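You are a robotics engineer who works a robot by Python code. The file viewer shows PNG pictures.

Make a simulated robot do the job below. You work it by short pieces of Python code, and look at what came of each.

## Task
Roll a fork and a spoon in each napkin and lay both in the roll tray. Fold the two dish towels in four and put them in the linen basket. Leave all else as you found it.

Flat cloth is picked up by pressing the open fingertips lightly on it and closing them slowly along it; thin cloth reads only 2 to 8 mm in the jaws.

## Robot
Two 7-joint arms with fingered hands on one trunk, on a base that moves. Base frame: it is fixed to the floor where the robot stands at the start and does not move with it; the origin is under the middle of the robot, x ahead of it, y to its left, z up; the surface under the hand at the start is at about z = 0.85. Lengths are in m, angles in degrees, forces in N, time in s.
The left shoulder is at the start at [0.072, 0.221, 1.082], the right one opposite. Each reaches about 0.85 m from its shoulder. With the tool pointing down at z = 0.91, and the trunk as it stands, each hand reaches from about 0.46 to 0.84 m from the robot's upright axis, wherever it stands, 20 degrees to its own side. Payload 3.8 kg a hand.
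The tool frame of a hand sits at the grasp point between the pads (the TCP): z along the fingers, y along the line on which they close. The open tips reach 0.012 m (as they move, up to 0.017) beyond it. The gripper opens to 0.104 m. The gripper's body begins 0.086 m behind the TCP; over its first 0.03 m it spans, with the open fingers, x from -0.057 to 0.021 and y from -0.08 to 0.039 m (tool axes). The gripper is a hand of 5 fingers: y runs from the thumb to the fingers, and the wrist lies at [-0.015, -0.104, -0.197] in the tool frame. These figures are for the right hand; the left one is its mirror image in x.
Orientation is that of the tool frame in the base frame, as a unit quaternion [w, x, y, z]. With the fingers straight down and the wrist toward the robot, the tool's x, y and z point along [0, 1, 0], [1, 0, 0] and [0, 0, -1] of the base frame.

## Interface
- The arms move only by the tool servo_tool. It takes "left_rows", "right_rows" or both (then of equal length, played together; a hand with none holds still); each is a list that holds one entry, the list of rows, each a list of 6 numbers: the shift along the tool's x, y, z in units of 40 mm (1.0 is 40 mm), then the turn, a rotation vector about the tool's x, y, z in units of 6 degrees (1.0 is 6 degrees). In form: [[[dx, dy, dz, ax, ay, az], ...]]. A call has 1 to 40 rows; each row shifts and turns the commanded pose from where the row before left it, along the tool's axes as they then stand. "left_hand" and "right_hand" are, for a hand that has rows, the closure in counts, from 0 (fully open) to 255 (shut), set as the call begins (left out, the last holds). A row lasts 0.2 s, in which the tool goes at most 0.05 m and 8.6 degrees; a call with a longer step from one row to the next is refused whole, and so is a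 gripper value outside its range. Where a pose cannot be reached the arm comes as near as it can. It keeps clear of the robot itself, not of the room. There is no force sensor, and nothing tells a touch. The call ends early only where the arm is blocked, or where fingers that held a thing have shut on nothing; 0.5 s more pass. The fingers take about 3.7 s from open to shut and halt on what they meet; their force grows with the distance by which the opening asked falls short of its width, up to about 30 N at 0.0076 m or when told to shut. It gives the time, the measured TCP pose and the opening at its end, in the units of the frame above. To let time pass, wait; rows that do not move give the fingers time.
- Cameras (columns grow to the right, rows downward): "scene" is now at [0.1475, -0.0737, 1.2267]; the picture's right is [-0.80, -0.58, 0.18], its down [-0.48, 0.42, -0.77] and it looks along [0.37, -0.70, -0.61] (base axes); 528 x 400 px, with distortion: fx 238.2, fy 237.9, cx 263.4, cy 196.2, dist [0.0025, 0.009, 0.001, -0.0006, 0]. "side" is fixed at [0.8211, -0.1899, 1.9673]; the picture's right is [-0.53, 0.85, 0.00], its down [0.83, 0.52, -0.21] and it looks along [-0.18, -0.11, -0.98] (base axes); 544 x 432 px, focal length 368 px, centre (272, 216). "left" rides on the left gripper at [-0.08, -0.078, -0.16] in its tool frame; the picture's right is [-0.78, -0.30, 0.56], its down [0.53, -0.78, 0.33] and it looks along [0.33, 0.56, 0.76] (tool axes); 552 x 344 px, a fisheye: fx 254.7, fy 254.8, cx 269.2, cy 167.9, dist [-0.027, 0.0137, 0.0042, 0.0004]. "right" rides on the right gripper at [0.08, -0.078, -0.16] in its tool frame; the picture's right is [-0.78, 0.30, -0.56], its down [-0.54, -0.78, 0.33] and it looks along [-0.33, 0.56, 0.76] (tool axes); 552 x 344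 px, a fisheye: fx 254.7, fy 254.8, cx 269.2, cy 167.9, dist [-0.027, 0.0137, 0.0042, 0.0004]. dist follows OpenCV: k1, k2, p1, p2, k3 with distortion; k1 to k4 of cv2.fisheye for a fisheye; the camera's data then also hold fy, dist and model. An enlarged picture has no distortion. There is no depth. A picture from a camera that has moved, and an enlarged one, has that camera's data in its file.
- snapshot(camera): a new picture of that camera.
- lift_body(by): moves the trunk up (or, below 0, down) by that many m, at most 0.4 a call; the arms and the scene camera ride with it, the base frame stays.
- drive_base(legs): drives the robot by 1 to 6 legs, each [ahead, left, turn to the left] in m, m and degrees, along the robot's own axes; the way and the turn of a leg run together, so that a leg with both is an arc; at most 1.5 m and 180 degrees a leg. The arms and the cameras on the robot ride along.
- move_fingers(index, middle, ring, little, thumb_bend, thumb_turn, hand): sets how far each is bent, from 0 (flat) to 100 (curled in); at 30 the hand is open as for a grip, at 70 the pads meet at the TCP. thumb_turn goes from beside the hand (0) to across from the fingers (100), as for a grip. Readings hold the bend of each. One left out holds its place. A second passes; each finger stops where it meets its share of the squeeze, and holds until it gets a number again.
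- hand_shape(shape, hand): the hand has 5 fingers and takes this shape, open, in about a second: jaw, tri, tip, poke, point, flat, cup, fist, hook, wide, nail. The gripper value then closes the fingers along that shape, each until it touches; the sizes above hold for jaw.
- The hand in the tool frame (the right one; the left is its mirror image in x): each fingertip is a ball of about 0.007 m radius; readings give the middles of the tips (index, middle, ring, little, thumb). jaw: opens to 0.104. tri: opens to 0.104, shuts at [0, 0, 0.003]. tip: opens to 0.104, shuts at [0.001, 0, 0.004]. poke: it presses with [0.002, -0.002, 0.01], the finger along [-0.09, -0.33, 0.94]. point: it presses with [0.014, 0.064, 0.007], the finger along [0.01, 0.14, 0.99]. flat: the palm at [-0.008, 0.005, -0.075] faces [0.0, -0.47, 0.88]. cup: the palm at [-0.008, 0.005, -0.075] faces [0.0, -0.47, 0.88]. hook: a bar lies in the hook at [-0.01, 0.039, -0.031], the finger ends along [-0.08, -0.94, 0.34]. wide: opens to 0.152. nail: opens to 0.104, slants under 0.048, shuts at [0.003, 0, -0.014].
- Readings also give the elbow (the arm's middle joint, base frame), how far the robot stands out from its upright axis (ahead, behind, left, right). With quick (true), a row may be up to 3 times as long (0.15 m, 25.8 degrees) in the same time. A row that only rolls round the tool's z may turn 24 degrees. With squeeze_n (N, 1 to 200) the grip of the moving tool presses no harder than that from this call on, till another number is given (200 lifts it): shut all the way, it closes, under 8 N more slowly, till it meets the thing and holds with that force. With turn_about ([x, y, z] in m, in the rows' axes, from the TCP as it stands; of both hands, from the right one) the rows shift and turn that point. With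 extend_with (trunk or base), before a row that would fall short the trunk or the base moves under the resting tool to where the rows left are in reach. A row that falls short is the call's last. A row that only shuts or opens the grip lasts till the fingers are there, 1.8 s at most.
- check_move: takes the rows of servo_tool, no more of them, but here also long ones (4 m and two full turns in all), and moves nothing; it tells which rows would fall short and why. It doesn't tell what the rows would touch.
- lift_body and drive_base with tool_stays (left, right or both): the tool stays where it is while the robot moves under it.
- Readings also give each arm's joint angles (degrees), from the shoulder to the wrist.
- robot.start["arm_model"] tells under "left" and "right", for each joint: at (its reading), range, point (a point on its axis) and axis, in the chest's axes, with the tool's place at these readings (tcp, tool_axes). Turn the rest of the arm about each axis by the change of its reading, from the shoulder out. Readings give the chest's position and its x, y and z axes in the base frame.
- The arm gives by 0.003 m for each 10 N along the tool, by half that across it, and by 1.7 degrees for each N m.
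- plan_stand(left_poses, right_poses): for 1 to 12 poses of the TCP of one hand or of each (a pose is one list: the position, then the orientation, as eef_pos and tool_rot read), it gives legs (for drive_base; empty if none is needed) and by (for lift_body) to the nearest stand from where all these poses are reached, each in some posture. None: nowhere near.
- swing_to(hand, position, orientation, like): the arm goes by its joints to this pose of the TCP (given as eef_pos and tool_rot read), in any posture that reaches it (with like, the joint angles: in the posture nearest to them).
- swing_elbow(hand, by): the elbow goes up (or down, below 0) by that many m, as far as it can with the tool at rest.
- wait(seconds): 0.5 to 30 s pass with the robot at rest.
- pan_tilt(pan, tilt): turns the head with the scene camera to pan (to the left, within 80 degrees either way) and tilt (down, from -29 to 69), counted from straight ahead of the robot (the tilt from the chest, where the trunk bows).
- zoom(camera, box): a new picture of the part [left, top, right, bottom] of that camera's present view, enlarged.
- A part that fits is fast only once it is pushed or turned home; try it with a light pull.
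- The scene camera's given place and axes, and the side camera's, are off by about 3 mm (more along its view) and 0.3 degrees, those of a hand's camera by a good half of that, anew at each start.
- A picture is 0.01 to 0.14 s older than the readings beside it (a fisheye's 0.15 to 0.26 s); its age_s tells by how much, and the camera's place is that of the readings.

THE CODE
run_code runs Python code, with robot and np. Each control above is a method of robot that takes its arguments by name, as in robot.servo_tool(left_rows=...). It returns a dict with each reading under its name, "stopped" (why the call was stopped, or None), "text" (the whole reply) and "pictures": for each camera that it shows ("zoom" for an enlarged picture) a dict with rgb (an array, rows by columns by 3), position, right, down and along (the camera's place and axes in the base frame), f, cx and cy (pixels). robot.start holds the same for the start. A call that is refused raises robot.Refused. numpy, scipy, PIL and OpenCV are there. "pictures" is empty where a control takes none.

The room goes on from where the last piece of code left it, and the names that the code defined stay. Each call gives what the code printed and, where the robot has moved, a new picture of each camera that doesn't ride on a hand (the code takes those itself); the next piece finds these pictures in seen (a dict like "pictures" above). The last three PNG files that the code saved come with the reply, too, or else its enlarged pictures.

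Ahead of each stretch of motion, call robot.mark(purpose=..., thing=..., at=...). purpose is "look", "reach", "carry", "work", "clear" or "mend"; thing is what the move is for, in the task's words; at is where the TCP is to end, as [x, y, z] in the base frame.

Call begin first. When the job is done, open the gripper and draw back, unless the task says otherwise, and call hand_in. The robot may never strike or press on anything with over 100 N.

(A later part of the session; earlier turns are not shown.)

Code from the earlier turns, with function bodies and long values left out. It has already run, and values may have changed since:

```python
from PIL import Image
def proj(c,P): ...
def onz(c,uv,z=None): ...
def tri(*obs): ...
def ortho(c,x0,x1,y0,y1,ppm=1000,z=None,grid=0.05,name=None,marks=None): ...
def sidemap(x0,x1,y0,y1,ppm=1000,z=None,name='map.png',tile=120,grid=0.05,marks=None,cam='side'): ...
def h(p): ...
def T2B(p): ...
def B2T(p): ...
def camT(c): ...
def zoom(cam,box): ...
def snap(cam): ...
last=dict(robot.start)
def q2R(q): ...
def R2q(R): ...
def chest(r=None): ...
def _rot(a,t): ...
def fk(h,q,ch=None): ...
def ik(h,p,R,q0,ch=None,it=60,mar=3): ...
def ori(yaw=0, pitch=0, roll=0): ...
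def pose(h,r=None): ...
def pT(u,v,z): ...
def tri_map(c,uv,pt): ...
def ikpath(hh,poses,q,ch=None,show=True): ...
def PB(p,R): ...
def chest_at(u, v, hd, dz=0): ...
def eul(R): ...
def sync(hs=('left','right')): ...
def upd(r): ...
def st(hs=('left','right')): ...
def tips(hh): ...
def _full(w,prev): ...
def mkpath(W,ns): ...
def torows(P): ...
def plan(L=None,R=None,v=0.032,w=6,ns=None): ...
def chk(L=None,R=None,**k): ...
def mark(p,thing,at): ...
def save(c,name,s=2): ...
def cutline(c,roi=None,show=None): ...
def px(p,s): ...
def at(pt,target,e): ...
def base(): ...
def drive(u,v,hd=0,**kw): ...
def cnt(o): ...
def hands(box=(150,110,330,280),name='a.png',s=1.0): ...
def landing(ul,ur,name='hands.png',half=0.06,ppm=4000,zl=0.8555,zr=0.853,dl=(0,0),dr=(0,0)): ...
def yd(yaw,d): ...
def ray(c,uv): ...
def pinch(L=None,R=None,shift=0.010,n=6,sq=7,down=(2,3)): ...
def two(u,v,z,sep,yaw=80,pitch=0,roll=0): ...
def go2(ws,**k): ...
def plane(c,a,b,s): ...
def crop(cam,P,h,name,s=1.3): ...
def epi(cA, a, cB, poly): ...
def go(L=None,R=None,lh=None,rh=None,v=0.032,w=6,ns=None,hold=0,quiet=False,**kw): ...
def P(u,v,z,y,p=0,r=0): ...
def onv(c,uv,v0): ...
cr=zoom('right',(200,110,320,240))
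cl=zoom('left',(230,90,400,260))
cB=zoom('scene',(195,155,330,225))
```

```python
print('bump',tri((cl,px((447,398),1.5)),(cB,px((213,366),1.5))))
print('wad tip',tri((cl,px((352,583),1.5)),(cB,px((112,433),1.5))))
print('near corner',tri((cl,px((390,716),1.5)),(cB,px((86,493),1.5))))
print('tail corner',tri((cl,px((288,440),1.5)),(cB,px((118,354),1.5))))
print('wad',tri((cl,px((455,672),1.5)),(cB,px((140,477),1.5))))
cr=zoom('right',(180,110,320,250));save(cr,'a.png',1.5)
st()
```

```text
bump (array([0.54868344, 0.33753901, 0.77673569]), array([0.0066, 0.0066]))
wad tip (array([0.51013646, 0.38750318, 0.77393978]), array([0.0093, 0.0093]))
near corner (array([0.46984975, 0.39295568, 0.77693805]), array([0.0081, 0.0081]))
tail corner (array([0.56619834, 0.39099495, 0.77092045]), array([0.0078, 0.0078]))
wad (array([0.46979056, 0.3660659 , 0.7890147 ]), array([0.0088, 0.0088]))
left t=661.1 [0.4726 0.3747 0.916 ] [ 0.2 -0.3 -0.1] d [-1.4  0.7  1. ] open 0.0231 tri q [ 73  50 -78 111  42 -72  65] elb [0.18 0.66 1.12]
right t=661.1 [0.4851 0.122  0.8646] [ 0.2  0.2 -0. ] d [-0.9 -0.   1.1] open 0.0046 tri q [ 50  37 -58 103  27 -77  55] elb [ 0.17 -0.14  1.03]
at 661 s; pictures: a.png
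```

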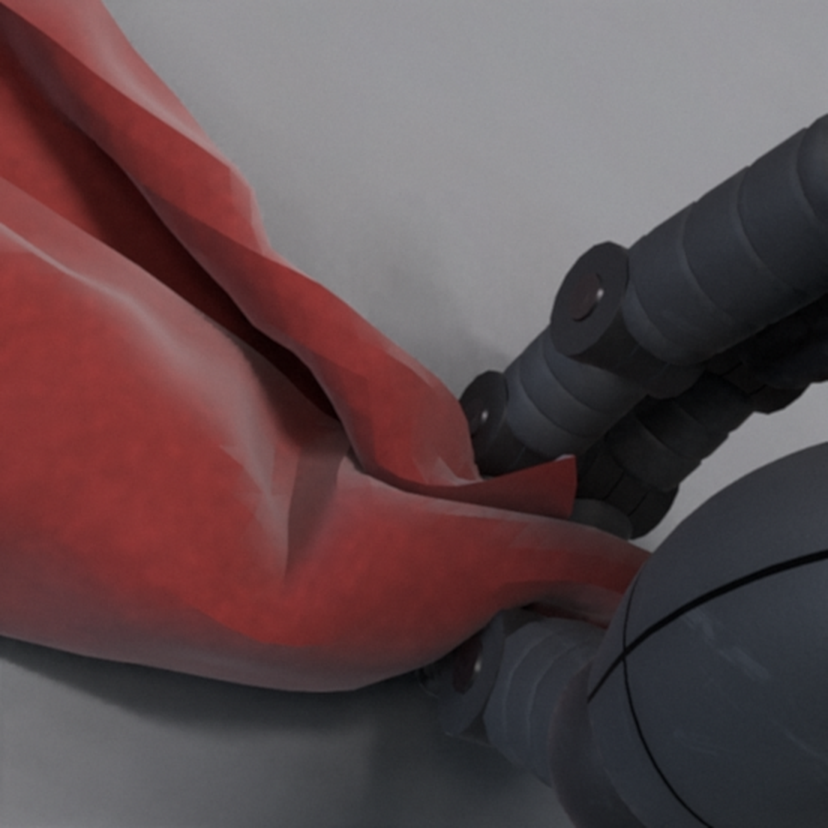

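```python
for nm,a_,b_ in [('bump',(447,398),(213,366)),('wad tip',(352,583),(112,433)),('near corner',(390,716),(86,493)),('tail corner',(288,440),(118,354)),('wad',(455,672),(140,477))]:
    print(nm,tri((cl,px(a_,1.5)),(cB,px(b_,1.8))))
```

```text
bump (array([0.49726135, 0.32992296, 0.87600371]), array([0.0023, 0.0023]))
wad tip (array([0.48053481, 0.36959249, 0.85696899]), array([0.0008, 0.0008]))
near corner (array([0.45126988, 0.37402599, 0.85713625]), array([0.0014, 0.0014]))
tail corner (array([0.52062   , 0.37171864, 0.85717688]), array([0.0023, 0.0023]))
wad (array([0.45017001, 0.35350305, 0.86787471]), array([0.0006, 0.0006]))
at 661 s; pictures: none, as the robot has not moved
```

```python
go(L=[[0.482,0.362,0.905,0,1,0],[0.484,0.357,0.885],[0.484,0.357,0.8645]],R=[[0.485,0.120],[0.484,0.116],[0.483,0.115]],lh=cnt(0.078),rh=255,squeeze_n=10,ns=[6,3,3])
go(L=[[0.472,0.357],[0.469,0.357],[]],lh=255,squeeze_n=8,ns=[10,4,3])
sidemap(0.42,0.58,0.08,0.40,2900,0.872,'m.png',tile=60,grid=0.02)
hands((110,70,330,290))
cB=zoom('scene',(195,155,330,225));save(cB,'b.png',1.8)
```

```text
left t=664.0 [0.483  0.3572 0.8672] [ 0.2  0.5 -0.1] d [-1.   0.2  2.7] open 0.0764 tri q [ 69  44 -80 104  37 -69  66] elb [0.19 0.64 1.1 ]
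right t=664.0 [0.4816 0.1149 0.8645] [ 0.2  0.2 -0. ] d [-1.4 -0.1  1. ] open 0.0046 tri q [ 50  38 -57 104  27 -76  55] elb [ 0.16 -0.15  1.03]
left t=671.5 [0.4688 0.3568 0.867 ] [0.2 0.6 0. ] d [-0.2 -0.2  2.5] open 0.0 tri q [ 68  46 -80 108  36 -70  68] elb [0.18 0.64 1.1 ]
at 672 s; pictures: scene, side, m.png, a.png, b.png
```

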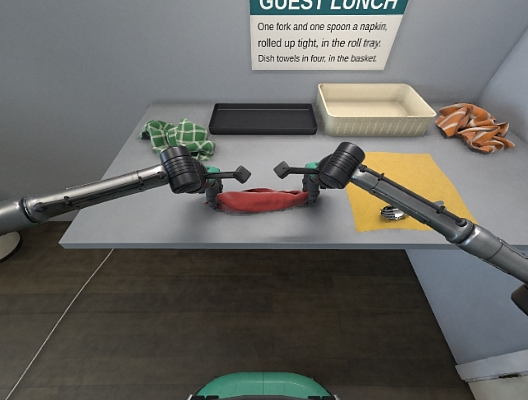

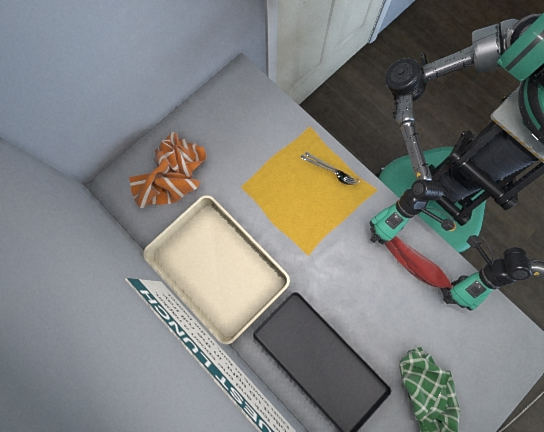

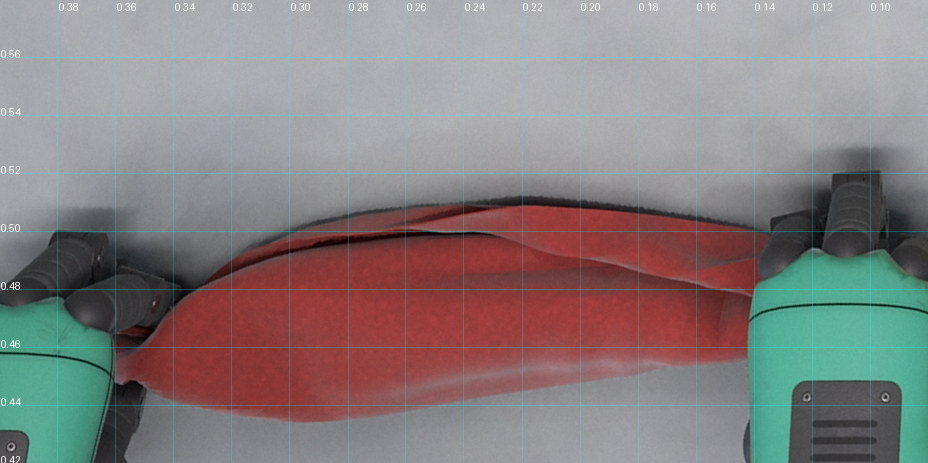

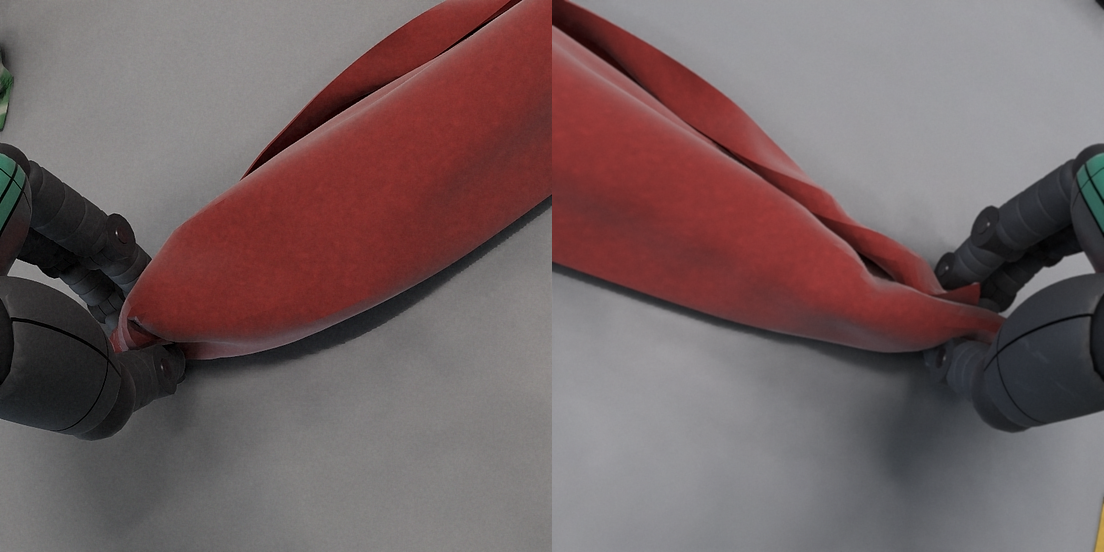

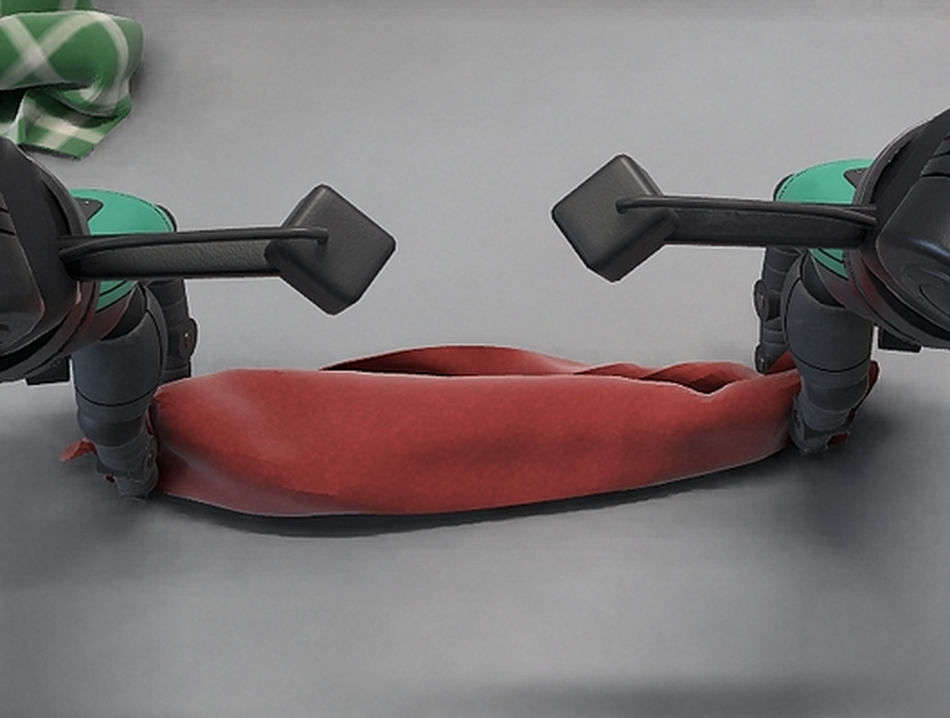

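```python
mark('carry','red roll to the roll tray',[0.922,0.12,0.868])
go(L=[[0.471,0.358,0.878],[0.49,0.36,0.91]],R=[[0.483,0.116,0.876],[0.494,0.118,0.907]],lh=255,rh=255,squeeze_n=15,ns=[3,4])
hands((110,70,330,290))
cB=zoom('scene',(195,145,330,220));save(cB,'b.png',1.8)
qL=np.array(last['left_joint angles']);qR=np.array(last['right_joint angles'])
for ub in (0.15,0.17):
  ch=chest_at(ub,0.235,0);print(ub)
  for pt in (-10,-22):
    ikpath('left',[P(0.83,0.362,0.93,0,0),P(0.925,0.362,0.868,0,pt)],qL,ch)
    ikpath('right',[P(0.83,0.12,0.93,0,0),P(0.925,0.12,0.866,0,pt)],qR,ch)
print(last['text'][-900:] if 'text' in last else last.keys())
```

```text
left t=673.4 [0.4889 0.3605 0.9101] [ 0.1  0.8 -0.1] d [-1.1  0.5  0.1] open 0.0 tri q [ 74  45 -78 106  42 -73  64] elb [0.19 0.64 1.11]
right t=673.4 [0.4925 0.118  0.9085] [ 0.3  0.1 -0.1] d [-1.5  0.   1.5] open 0.0015 tri q [ 54  36 -55 104  31 -81  52] elb [ 0.18 -0.14  1.04]
0.15
[0.83  0.362 0.93 ] err 0.0000 worst 0.0000 [ 80.  26. -76.  68.  50. -63.  45.] elbow [0.45 0.56 1.13]
[0.925 0.362 0.868] err 0.0012 worst 0.0012 [ 80.  -2. -73.  11.  53. -33.  23.] elbow [0.47 0.42 1.12]
[0.83 0.12 0.93] err 0.0000 worst 0.0000 [ 68.  20. -54.  67.  35. -71.  37.] elbow [ 0.45 -0.06  1.08]
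[0.925 0.12  0.866] err 0.0021 worst 0.0021 [ 78.  -4. -54.  11.  34. -34.  23.] elbow [0.47 0.06 1.12]
[0.83  0.362 0.93 ] err 0.0000 worst 0.0000 [ 80.  26. -76.  68.  50. -63.  45.] elbow [0.45 0.56 1.13]
[0.925 0.362 0.868] err 0.0001 worst 0.0001 [ 74.  14. -79.  42.  23. -32.  60.] elbow [0.46 0.5  1.09]
[0.83 0.12 0.93] err 0.0000 worst 0.0000 [ 68.  20. -54.  67.  35. -71.  37.] elbow [ 0.45 -0.06  1.08]
[0.925 0.12  0.866] err 0.0001 worst 0.0001 [ 66.  10. -58.  41.  12. -34.  48.] elbow [ 0.45 -0.01  1.06]
0.17
[0.83  0.362 0.93 ] err 0.0000 worst 0.0000 [ 79.  30. -76.  75.  48. -65.  48.] elbow [0.47 0.58 1.13]
[0.925 0.362 0.868] err 0.0002 worst 0.0002 [ 77.  12. -78.  39.  43. -41.  41.] elbow [0.48 0.49 1.11]
[0.83 0.12 0.93] err 0.0000 worst 0.0000 [ 66.  23. -54.  75.  34. -74.  40.] elbow [ 0.46 -0.08  1.07]
[0.925 0.12  0.866] err 0.0002 worst 0.0002 [ 70.   8. -57.  38.  28. -44.  34.] elbow [ 0.48 -0.    1.08]
[0.83  0.362 0.93 ] err 0.0000 worst 0.0000 [ 79.  30. -76.  75.  48. -65.  48.] elbow [0.47 0.58 1.13]
[0.925 0.362 0.868] err 0.0000 worst 0.0000 [ 72.  19. -79.  53.  19. -36.  64.] elbow [0.47 0.53 1.08]
[0.83 0.12 0.93] err 0.0000 worst 0.0000 [ 66.  23. -54.  75.  34. -74.  40.] elbow [ 0.46 -0.08  1.07]
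[0.925 0.12  0.866] err 0.0001 worst 0.0001 [ 63.  15. -58.  52.  10. -39.  51.] elbow [ 0.46 -0.04  1.05]
4, -72.6, 63.6]
left_elbow: [0.3349, 0.5791, 1.1141]
right_eef_pos: [0.5064, 0.0007, 0.9085]
right_tool_rot: [0.0, 0.783, 0.622, -0.001]
right_opening: 0.0015
right_shape: tri
right_bend: [70.0, 70.0, 100.0, 100.0, 68.0, 100.0]
right_fingertips: [[0.0097, 0.0047, 0.0029], [-0.0083, 0.0059, 0.0042], [-0.0252, -0.0058, -0.065], [-0.0376, -0.0061, -0.0698], [0.0004, -0.0084, 0.002]]
right_joint angles: [54.1, 36.5, -54.8, 104.5, 30.6, -81.4, 52.3]
right_elbow: [0.14, -0.18, 1.0409]
left joints allow a turn about the tool's z of: [150.0, -150.0]
right joints allow a turn about the tool's z of: [140.0, -150.0]
trunk travel left (down, up): [-0.267, 0.189]
robot x, y, heading: [-0.0021, 0.2395, -13.5]
stands out: [0.6, 0.34, 0.48, 0.45]
chest position: [-0.0041, 0.2404, 1.1963]
chest axes: [[0.9685, -0.2301, -0.095], [0.2312, 0.9729, 0.0], [0.0924, -0.022, 0.9955]]
head pan, tilt: [-0.1, 42.1]
at 674 s; pictures: scene, side, a.png, b.png
```

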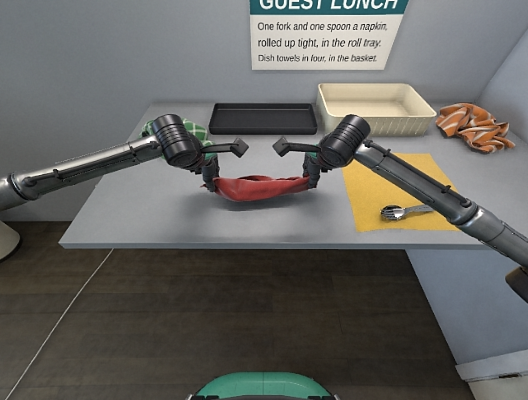

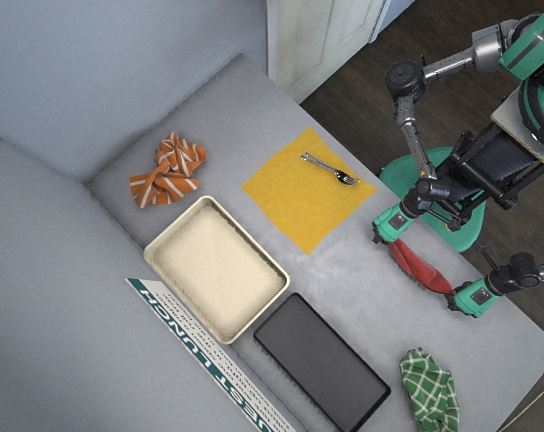

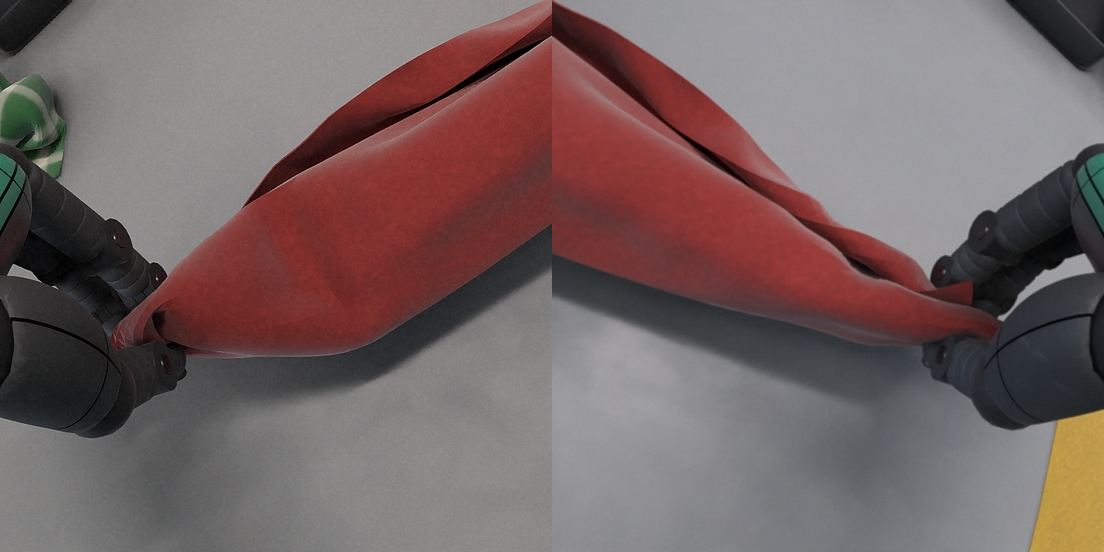

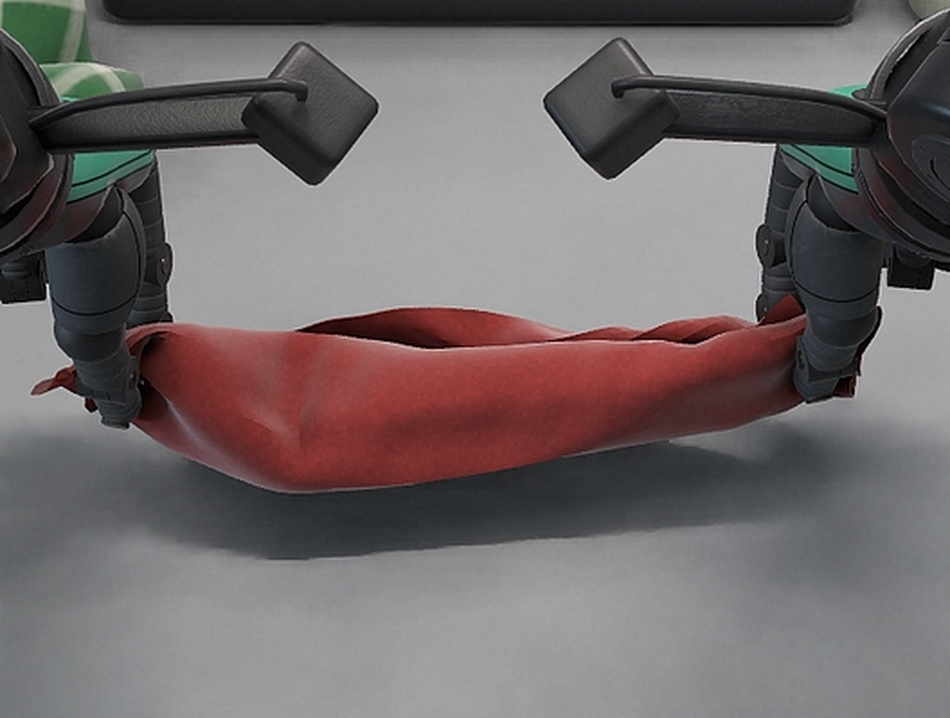

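```python
go(L=[[0.54,0.366,0.935,0,-3],[0.63,0.368,0.948,0,-10]],R=[[0.541,0.118,0.931,0,-3],[0.63,0.118,0.943,0,-10]],ns=[4,5])
drive(0.16,0.233,0)
hands((60,40,330,290))
cB=zoom('scene',(170,95,360,215));save(cB,'b.png',1.8)
sidemap(0.76,1.0,0.02,0.46,2100,0.885,'m.png',tile=80,grid=0.02)
```

```text
left t=676.2 [0.6285 0.3689 0.9487] [ -0.1 -10.2  -0. ] d [-1.5  0.9  0.7] open 0.0 tri q [ 78  33 -76  78  39 -59  53] elb [0.23 0.59 1.12]
right t=676.2 [0.629  0.1178 0.9443] [  0.2 -10.   -0.2] d [-1.  -0.2  1.3] open 0.0015 tri q [ 65  24 -55  76  27 -66  43] elb [ 0.23 -0.09  1.07]
base [0.164 0.236 0.2  ]
left t=679.2 [0.8477 0.3709 0.9478] [ -0.1 -10.2  -0. ] d [0. 0. 0.] open 0.0 tri q [ 78  33 -76  78  39 -59  53] elb [0.45 0.59 1.12]
right t=679.2 [0.8483 0.12   0.9435] [  0.3 -10.1  -0.1] d [0. 0. 0.] open 0.0015 tri q [ 65  24 -55  76  27 -66  43] elb [ 0.45 -0.09  1.07]
at 679 s; pictures: scene, side, a.png, b.png, m.png
```

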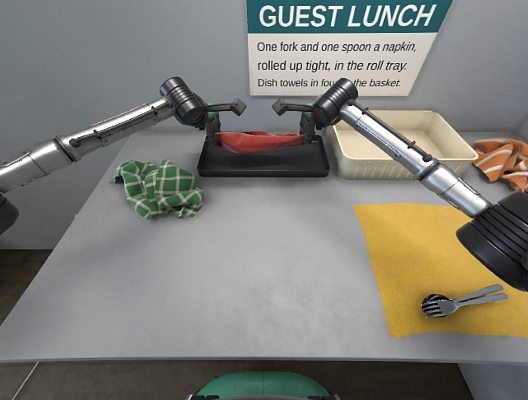

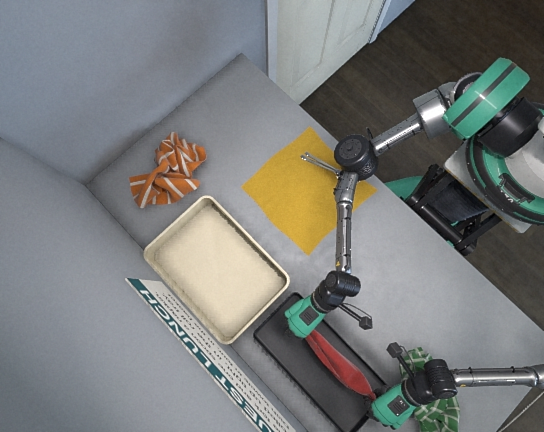

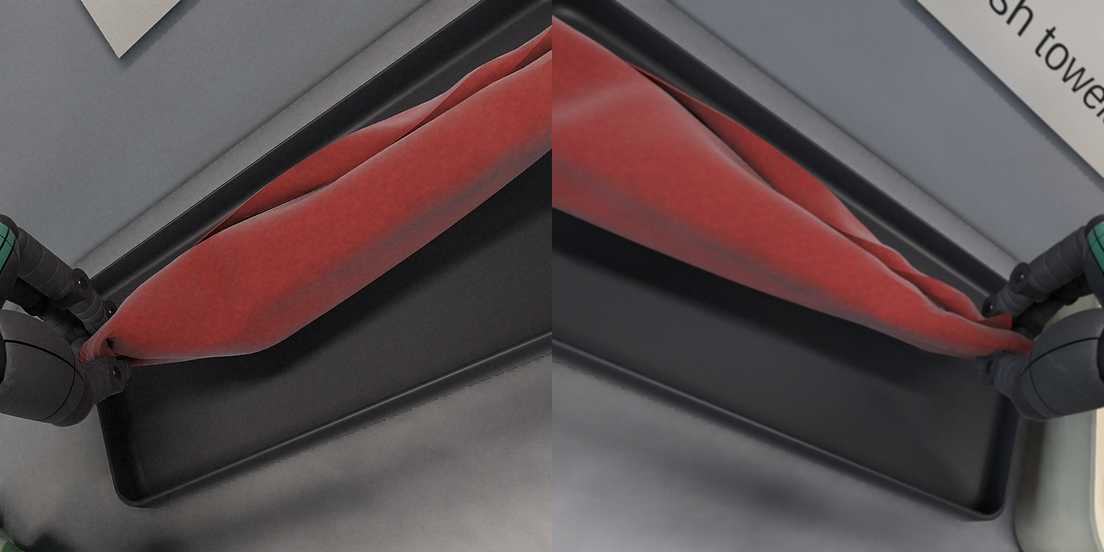

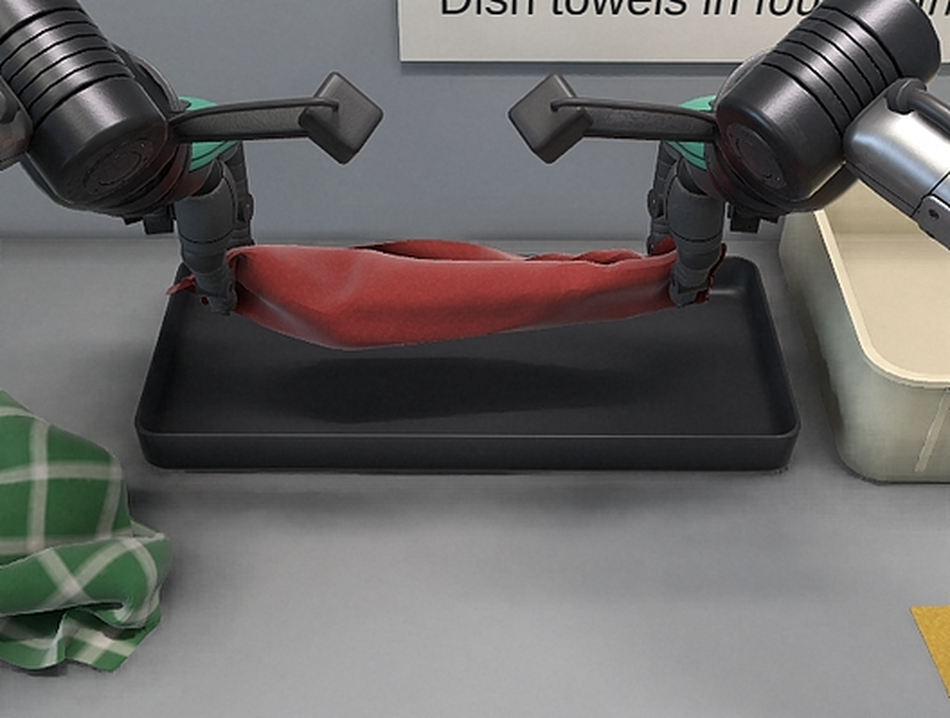

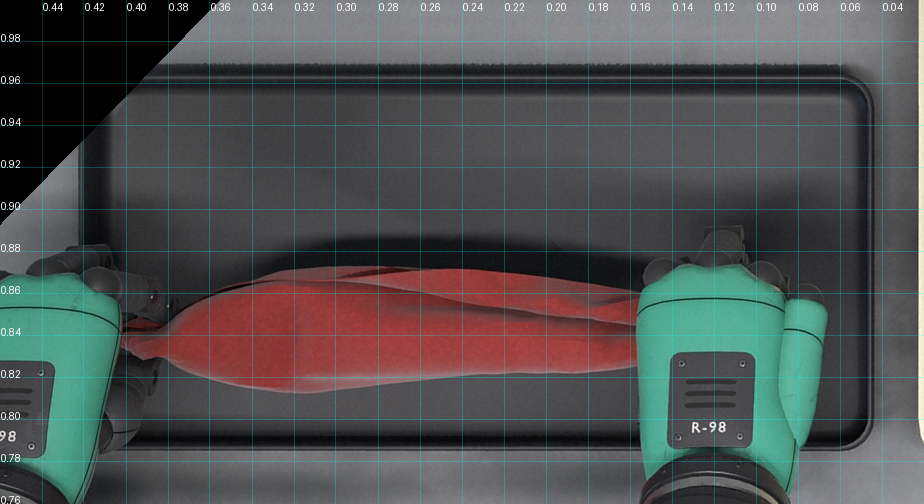

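```python
go(L=[[0.90,0.365,0.93,0,-15],[0.924,0.362,0.895,0,-18],[0.933,0.360,0.874,0,-18]],R=[[0.90,0.115,0.925,0,-15],[0.925,0.113,0.89,0,-18],[0.935,0.113,0.871,0,-18]],ns=[3,4,4])
hands((110,70,330,290))
sidemap(0.84,1.0,0.04,0.42,2400,0.875,'m.png',tile=70,grid=0.02)
```

```text
left t=682.6 [0.9319 0.36   0.8759] [ -0.  -17.9  -0. ] d [-1.1 -0.   1.9] open 0.0 tri q [ 75  14 -76  41  31 -36  50] elb [0.47 0.5  1.1 ]
right t=682.6 [0.9348 0.1127 0.872 ] [  0.1 -18.    0.1] d [-0.2 -0.3  1. ] open 0.0013 tri q [ 68   9 -56  39  19 -37  40] elb [ 0.47 -0.01  1.07]
at 683 s; pictures: scene, side, a.png, m.png
```

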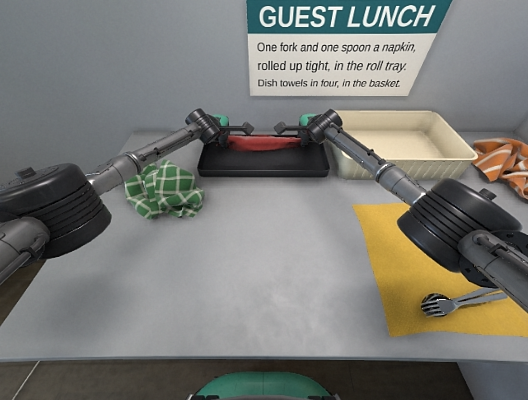

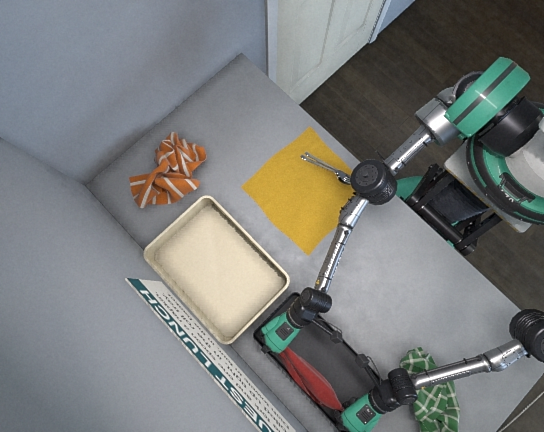

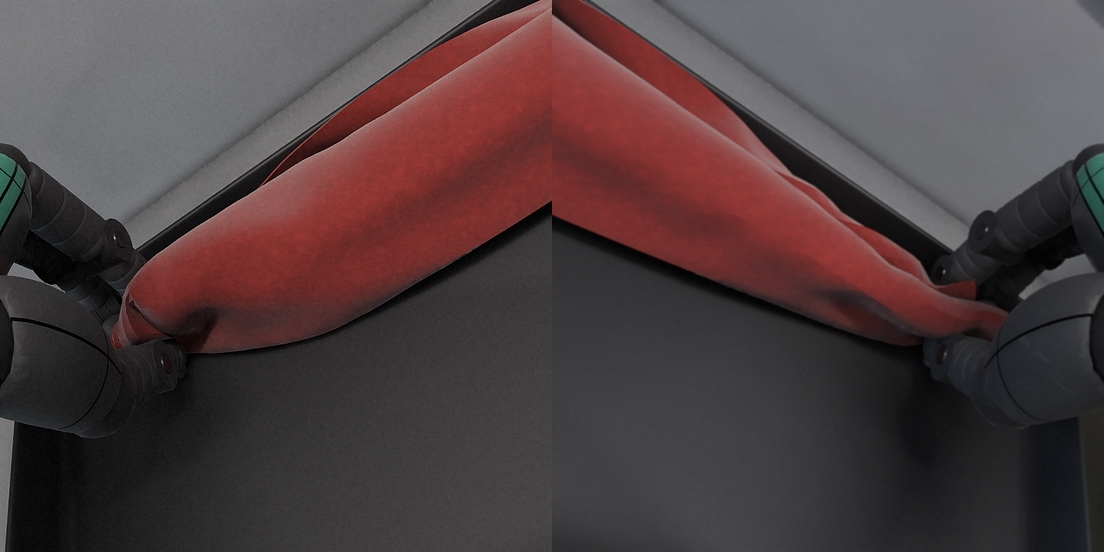

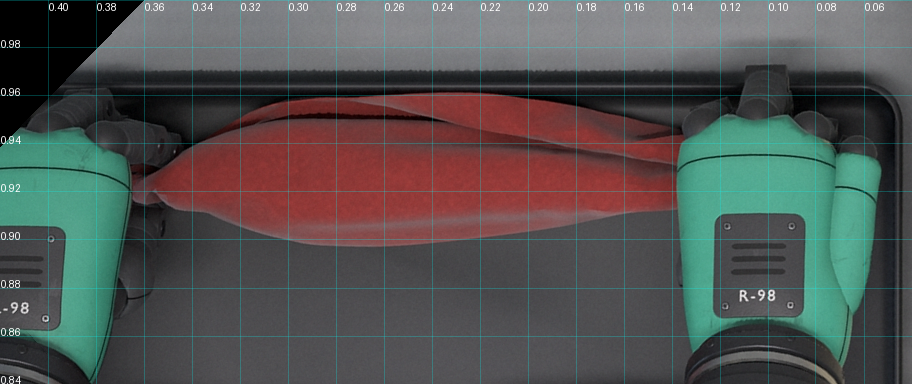

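```python
mark('clear','red roll',[0.80,0.10,0.97])
go(L=[[0.926,0.361,0.877,0,-17],[0.924,0.366,0.905,0,-15],[0.87,0.385,0.955,0,-8]],R=[[0.927,0.112,0.874,0,-17],[0.925,0.108,0.903,0,-15],[0.87,0.095,0.96,0,-8]],lh=cnt(0.024),rh=cnt(0.024),ns=[6,3,4])
hands((60,60,330,290))
sidemap(0.84,1.0,0.04,0.42,2400,0.875,'m.png',tile=70,grid=0.02)
cB=zoom('scene',(190,110,340,190));save(cB,'b.png',1.8)
```

```text
left t=686.4 [0.8695 0.3851 0.9559] [ 0.2 -8.  -0.1] d [-0.5  0.1  0.9] open 0.0248 tri q [ 80  29 -74  69  44 -58  45] elb [0.46 0.57 1.13]
right t=686.4 [0.8696 0.0953 0.9611] [ 0.2 -8.1 -0.1] d [-0.4  0.3  1.1] open 0.0235 tri q [ 69  23 -53  69  32 -65  37] elb [ 0.46 -0.08  1.08]
at 686 s; pictures: scene, side, a.png, m.png, b.png
```

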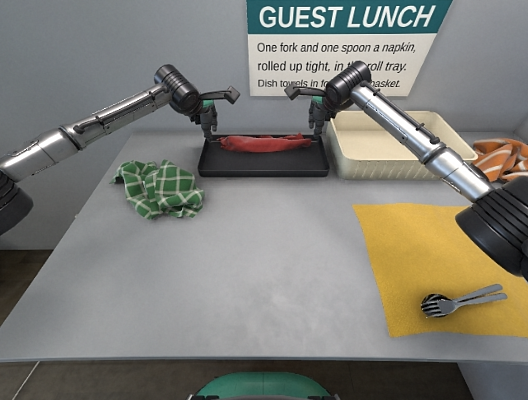

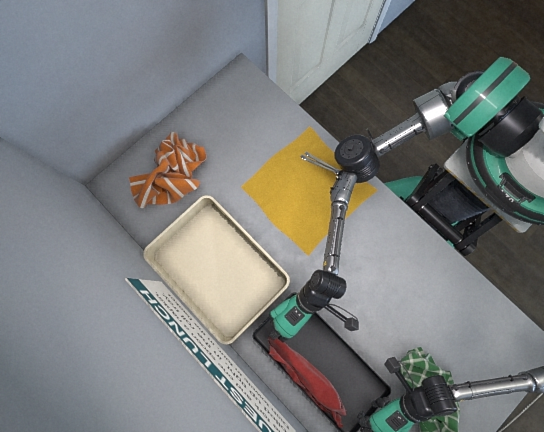

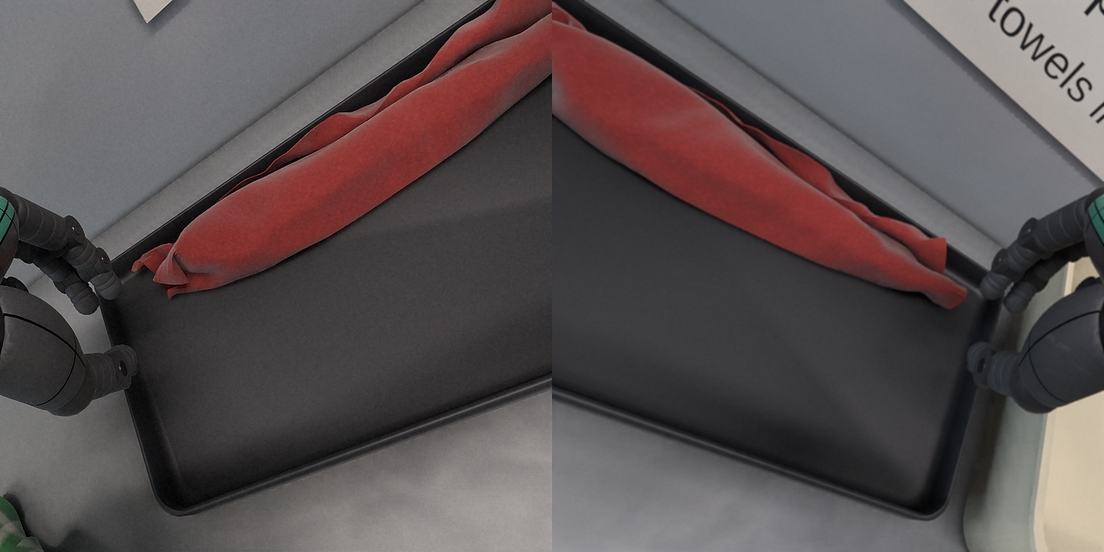

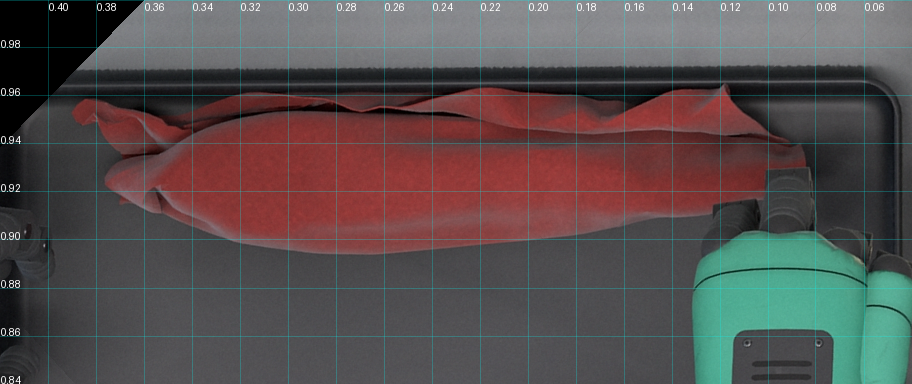

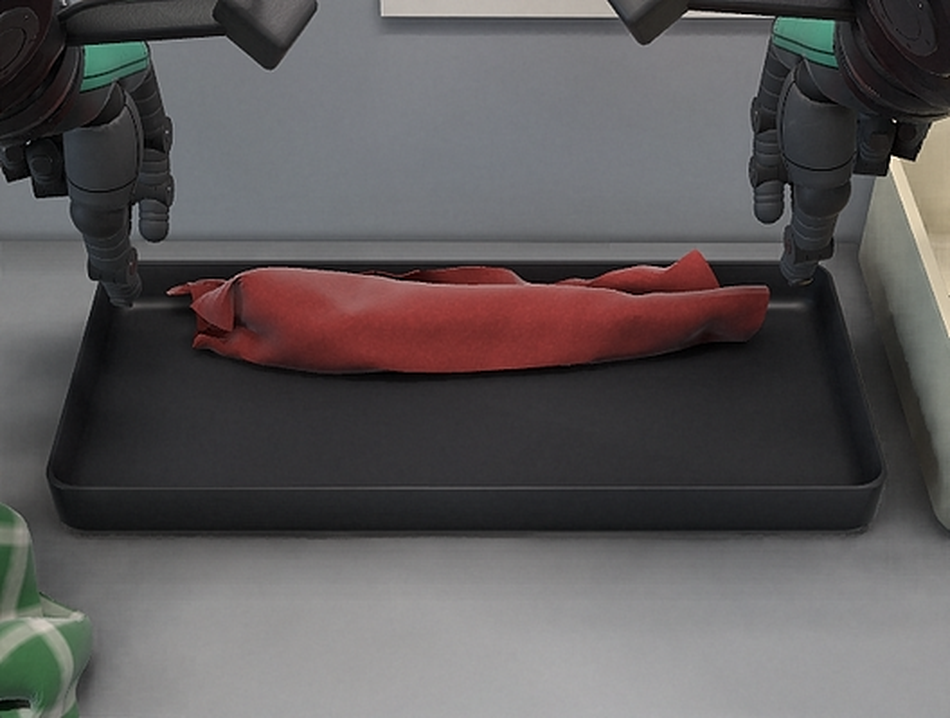

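```python
sidemap(0.33,0.73,-0.36,0.06,2000,0.858,'m.png',tile=80,grid=0.02)
c=zoom('side',(220,0,470,190));save(c,'a.png',1.5)
qL=np.array(last['left_joint angles']);qR=np.array(last['right_joint angles'])
for b in [(-0.058,-0.10,0),(-0.058,0.0,-15),(-0.04,0.03,-20)]:
    ch=chest_at(*b);print(b)
    ikpath('left',[P(0.405,-0.02,0.865,-10,-2),P(0.50,-0.02,0.88,-10,35),P(0.66,-0.02,0.865,-10),P(0.36,-0.02,0.88,-10,-30)],qL,ch)
    ikpath('right',[P(0.405,-0.27,0.865,10,-2),P(0.50,-0.27,0.88,10,35),P(0.66,-0.27,0.865,10),P(0.36,-0.27,0.88,10,-30)],qR,ch)
```

```text
(-0.058, -0.1, 0)
[ 0.405 -0.02   0.865] err 0.0000 worst 0.0000 [ 65.  48. -82. 120.  29. -70.  69.] elbow [0.17 0.32 1.09]
[ 0.5  -0.02  0.88] err 0.0002 worst 0.0002 [ 79.  16. -77.  57.  72. -87.  29.] elbow [0.26 0.17 1.12]
[ 0.66  -0.02   0.865] err 0.0001 worst 0.0001 [ 78.  10. -77.  38.  58. -48.  24.] elbow [0.26 0.14 1.11]
[ 0.36 -0.02  0.88] err 0.0001 worst 0.0001 [ 50.  56. -89. 135. -22. -71.  90.] elbow [0.11 0.34 1.06]
[ 0.405 -0.27   0.865] err 0.0000 worst 0.0000 [ 39.  58. -53. 123.  31. -66.  51.] elbow [ 0.09 -0.56  1.06]
[ 0.5  -0.27  0.88] err 0.0001 worst 0.0001 [ 69.  24. -57.  62.  58. -94.  19.] elbow [ 0.23 -0.42  1.08]
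[ 0.66  -0.27   0.865] err 0.0001 worst 0.0001 [ 70.  17. -55.  44.  48. -53.  11.] elbow [ 0.24 -0.39  1.08]
[ 0.36 -0.27  0.88] err 0.0001 worst 0.0002 [ 10.  70. -47. 138. -23. -51.  84.] elbow [ 0.01 -0.59  1.07]
(-0.058, 0.0, -15)
[ 0.405 -0.02   0.865] err 0.0000 worst 0.0000 [ 64.  47. -82. 122.  25. -82.  83.] elbow [0.27 0.34 1.08]
[ 0.5  -0.02  0.88] err 0.0001 worst 0.0001 [ 76.  27. -73.  68.  70. -89.  44.] elbow [0.31 0.24 1.11]
[ 0.66  -0.02   0.865] err 0.0000 worst 0.0000 [ 75.  25. -76.  56.  47. -55.  45.] elbow [0.31 0.23 1.1 ]
[ 0.36 -0.02  0.88] err 0.0001 worst 0.0001 [ 53.  47. -94. 134. -22. -93.  96.] elbow [0.24 0.35 1.04]
[ 0.405 -0.27   0.865] err 0.0000 worst 0.0000 [ 47.  49. -54. 109.  44. -59.  27.] elbow [ 0.01 -0.46  1.05]
[ 0.5  -0.27  0.88] err 0.0002 worst 0.0002 [ 82.   0. -62.  21.  60. -85.  -7.] elbow [ 0.2  -0.27  1.14]
[ 0.66  -0.27   0.865] err 0.0373 worst 0.0373 [ 82.  -6. -78.   5.  88. -41. -21.] elbow [ 0.2  -0.24  1.13]
[ 0.36 -0.27  0.88] err 0.2353 worst 0.2353 [  58.   18.  -40.    5.  140.  -73. -105.] elbow [ 0.13 -0.36  1.04]
(-0.04, 0.03, -20)
[ 0.405 -0.02   0.865] err 0.0000 worst 0.0000 [ 63.  47. -82. 125.  24. -87.  88.] elbow [0.31 0.34 1.08]
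[ 0.5  -0.02  0.88] err 0.0001 worst 0.0001 [ 74.  32. -72.  76.  69. -90.  51.] elbow [0.35 0.26 1.1 ]
[ 0.66  -0.02   0.865] err 0.0000 worst 0.0000 [ 73.  32. -76.  67.  43. -60.  53.] elbow [0.35 0.26 1.1 ]
[ 0.36 -0.02  0.88] err 0.0001 worst 0.0001 [  53.   44.  -96.  134.  -22. -102.   98.] elbow [0.29 0.33 1.03]
[ 0.405 -0.27   0.865] err 0.0000 worst 0.0000 [ 48.  48. -55. 106.  47. -58.  21.] elbow [-0.   -0.43  1.05]
[ 0.5  -0.27  0.88] err 0.0023 worst 0.0023 [ 84.  -7. -63.  11.  61. -82. -14.] elbow [ 0.2  -0.23  1.15]
[ 0.66  -0.27   0.865] err 0.0433 worst 0.0433 [ 81.  -8. -78.   5.  89. -41. -25.] elbow [ 0.2  -0.22  1.13]
[ 0.36 -0.27  0.88] err 0.2222 worst 0.2222 [  60.   17.  -42.    5.  137.  -74. -103.] elbow [ 0.12 -0.34  1.05]
at 686 s; pictures: m.png, a.png
```

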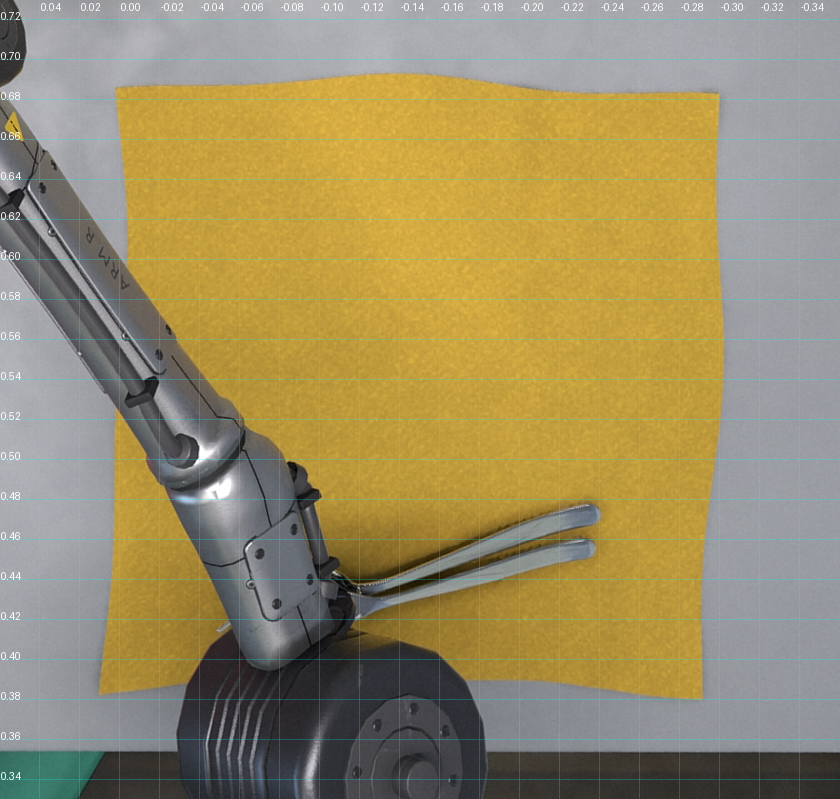

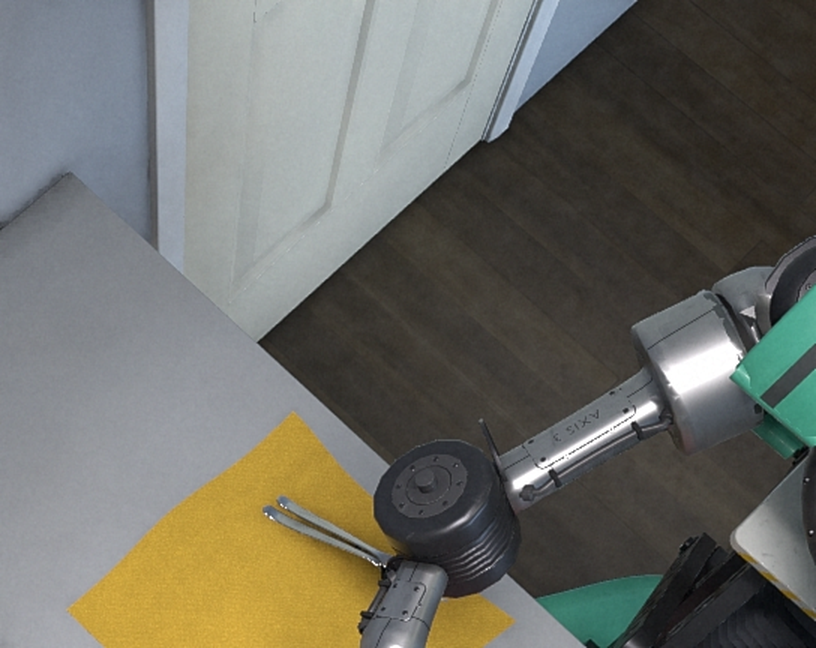

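```python
for b in [(-0.04,-0.05,-8),(-0.03,-0.04,-10)]:
    ch=chest_at(*b);print(b)
    ikpath('left',[P(0.405,-0.01,0.865,-5,-2),P(0.50,-0.01,0.88,-5,33),P(0.66,-0.01,0.865,-5),P(0.5,-0.01,0.98,-5,-15),P(0.35,-0.01,0.88,-5,-25)],qL,ch)
    ikpath('right',[P(0.405,-0.27,0.865,5,-2),P(0.50,-0.27,0.88,5,33),P(0.66,-0.27,0.865,5,0),P(0.5,-0.27,0.98,5,-15),P(0.35,-0.27,0.88,5,-25)],qR,ch)
cs=snap('side');print(proj(cs,[[0.2,-0.65,1.0],[0.1,-0.65,1.05],[-0.4,-0.65,1.0]]))
```

```text
(-0.04, -0.05, -8)
[ 0.405 -0.01   0.865] err 0.0000 worst 0.0000 [ 63.  49. -82. 126.  24. -82.  82.] elbow [0.23 0.34 1.08]
[ 0.5  -0.01  0.88] err 0.0001 worst 0.0001 [ 75.  29. -74.  75.  68. -88.  47.] elbow [0.29 0.24 1.11]
[ 0.66  -0.01   0.865] err 0.0000 worst 0.0000 [ 75.  24. -77.  60.  45. -57.  47.] elbow [0.3  0.22 1.1 ]
[ 0.5  -0.01  0.98] err 0.0000 worst 0.0001 [ 75.  49. -77. 121.  27. -80.  76.] elbow [0.25 0.33 1.12]
[ 0.35 -0.01  0.88] err 0.0000 worst 0.0000 [ 56.  51. -97. 140. -16. -93.  96.] elbow [0.21 0.34 1.06]
[ 0.405 -0.27   0.865] err 0.0000 worst 0.0000 [ 41.  55. -54. 121.  32. -65.  47.] elbow [ 0.05 -0.52  1.05]
[ 0.5  -0.27  0.88] err 0.0001 worst 0.0001 [ 70.  21. -58.  61.  57. -92.  19.] elbow [ 0.21 -0.39  1.08]
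[ 0.66  -0.27   0.865] err 0.0002 worst 0.0002 [ 72.  10. -56.  36.  48. -51.   9.] elbow [ 0.23 -0.34  1.09]
[ 0.5  -0.27  0.98] err 0.0000 worst 0.0002 [ 54.  49. -51. 114.  35. -65.  43.] elbow [ 0.1  -0.5   1.07]
[ 0.35 -0.27  0.88] err 0.0001 worst 0.0001 [ 19.  72. -52. 139. -12. -50.  78.] elbow [-0.03 -0.55  1.09]
(-0.03, -0.04, -10)
[ 0.405 -0.01   0.865] err 0.0000 worst 0.0000 [ 62.  50. -83. 128.  23. -84.  85.] elbow [0.25 0.34 1.08]
[ 0.5  -0.01  0.88] err 0.0000 worst 0.0000 [ 74.  32. -73.  80.  68. -89.  50.] elbow [0.31 0.26 1.1 ]
[ 0.66  -0.01   0.865] err 0.0000 worst 0.0000 [ 74.  28. -77.  66.  44. -59.  51.] elbow [0.31 0.23 1.1 ]
[ 0.5  -0.01  0.98] err 0.0000 worst 0.0000 [ 74.  50. -76. 124.  26. -83.  78.] elbow [0.27 0.34 1.12]
[ 0.35 -0.01  0.88] err 0.0000 worst 0.0000 [ 56.  49. -98. 141. -18. -97.  97.] elbow [0.24 0.34 1.05]
[ 0.405 -0.27   0.865] err 0.0000 worst 0.0000 [ 41.  55. -54. 121.  33. -65.  45.] elbow [ 0.05 -0.51  1.05]
[ 0.5  -0.27  0.88] err 0.0001 worst 0.0001 [ 70.  20. -59.  62.  57. -92.  18.] elbow [ 0.21 -0.39  1.08]
[ 0.66  -0.27   0.865] err 0.0002 worst 0.0002 [ 72.  10. -57.  38.  48. -51.   9.] elbow [ 0.23 -0.34  1.09]
[ 0.5  -0.27  0.98] err 0.0000 worst 0.0001 [ 54.  49. -51. 114.  35. -64.  42.] elbow [ 0.1  -0.5   1.07]
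[ 0.35 -0.27  0.88] err 0.0001 worst 0.0001 [ 18.  72. -51. 139. -11. -48.  77.] elbow [-0.04 -0.54  1.09]
[[ 272.29348838   -9.48226703]
 [ 296.14886592  -42.80210771]
 [ 401.13646639 -116.75375905]]
at 686 s; pictures: none, as the robot has not moved
```

```python
print(robot.start['pictures'].keys())
Image.fromarray(robot.start['pictures']['scene']['rgb']).resize((1056,800),Image.LANCZOS).save('a.png')
```

```text
dict_keys(['scene', 'right', 'left', 'side'])
at 686 s; pictures: a.png
```

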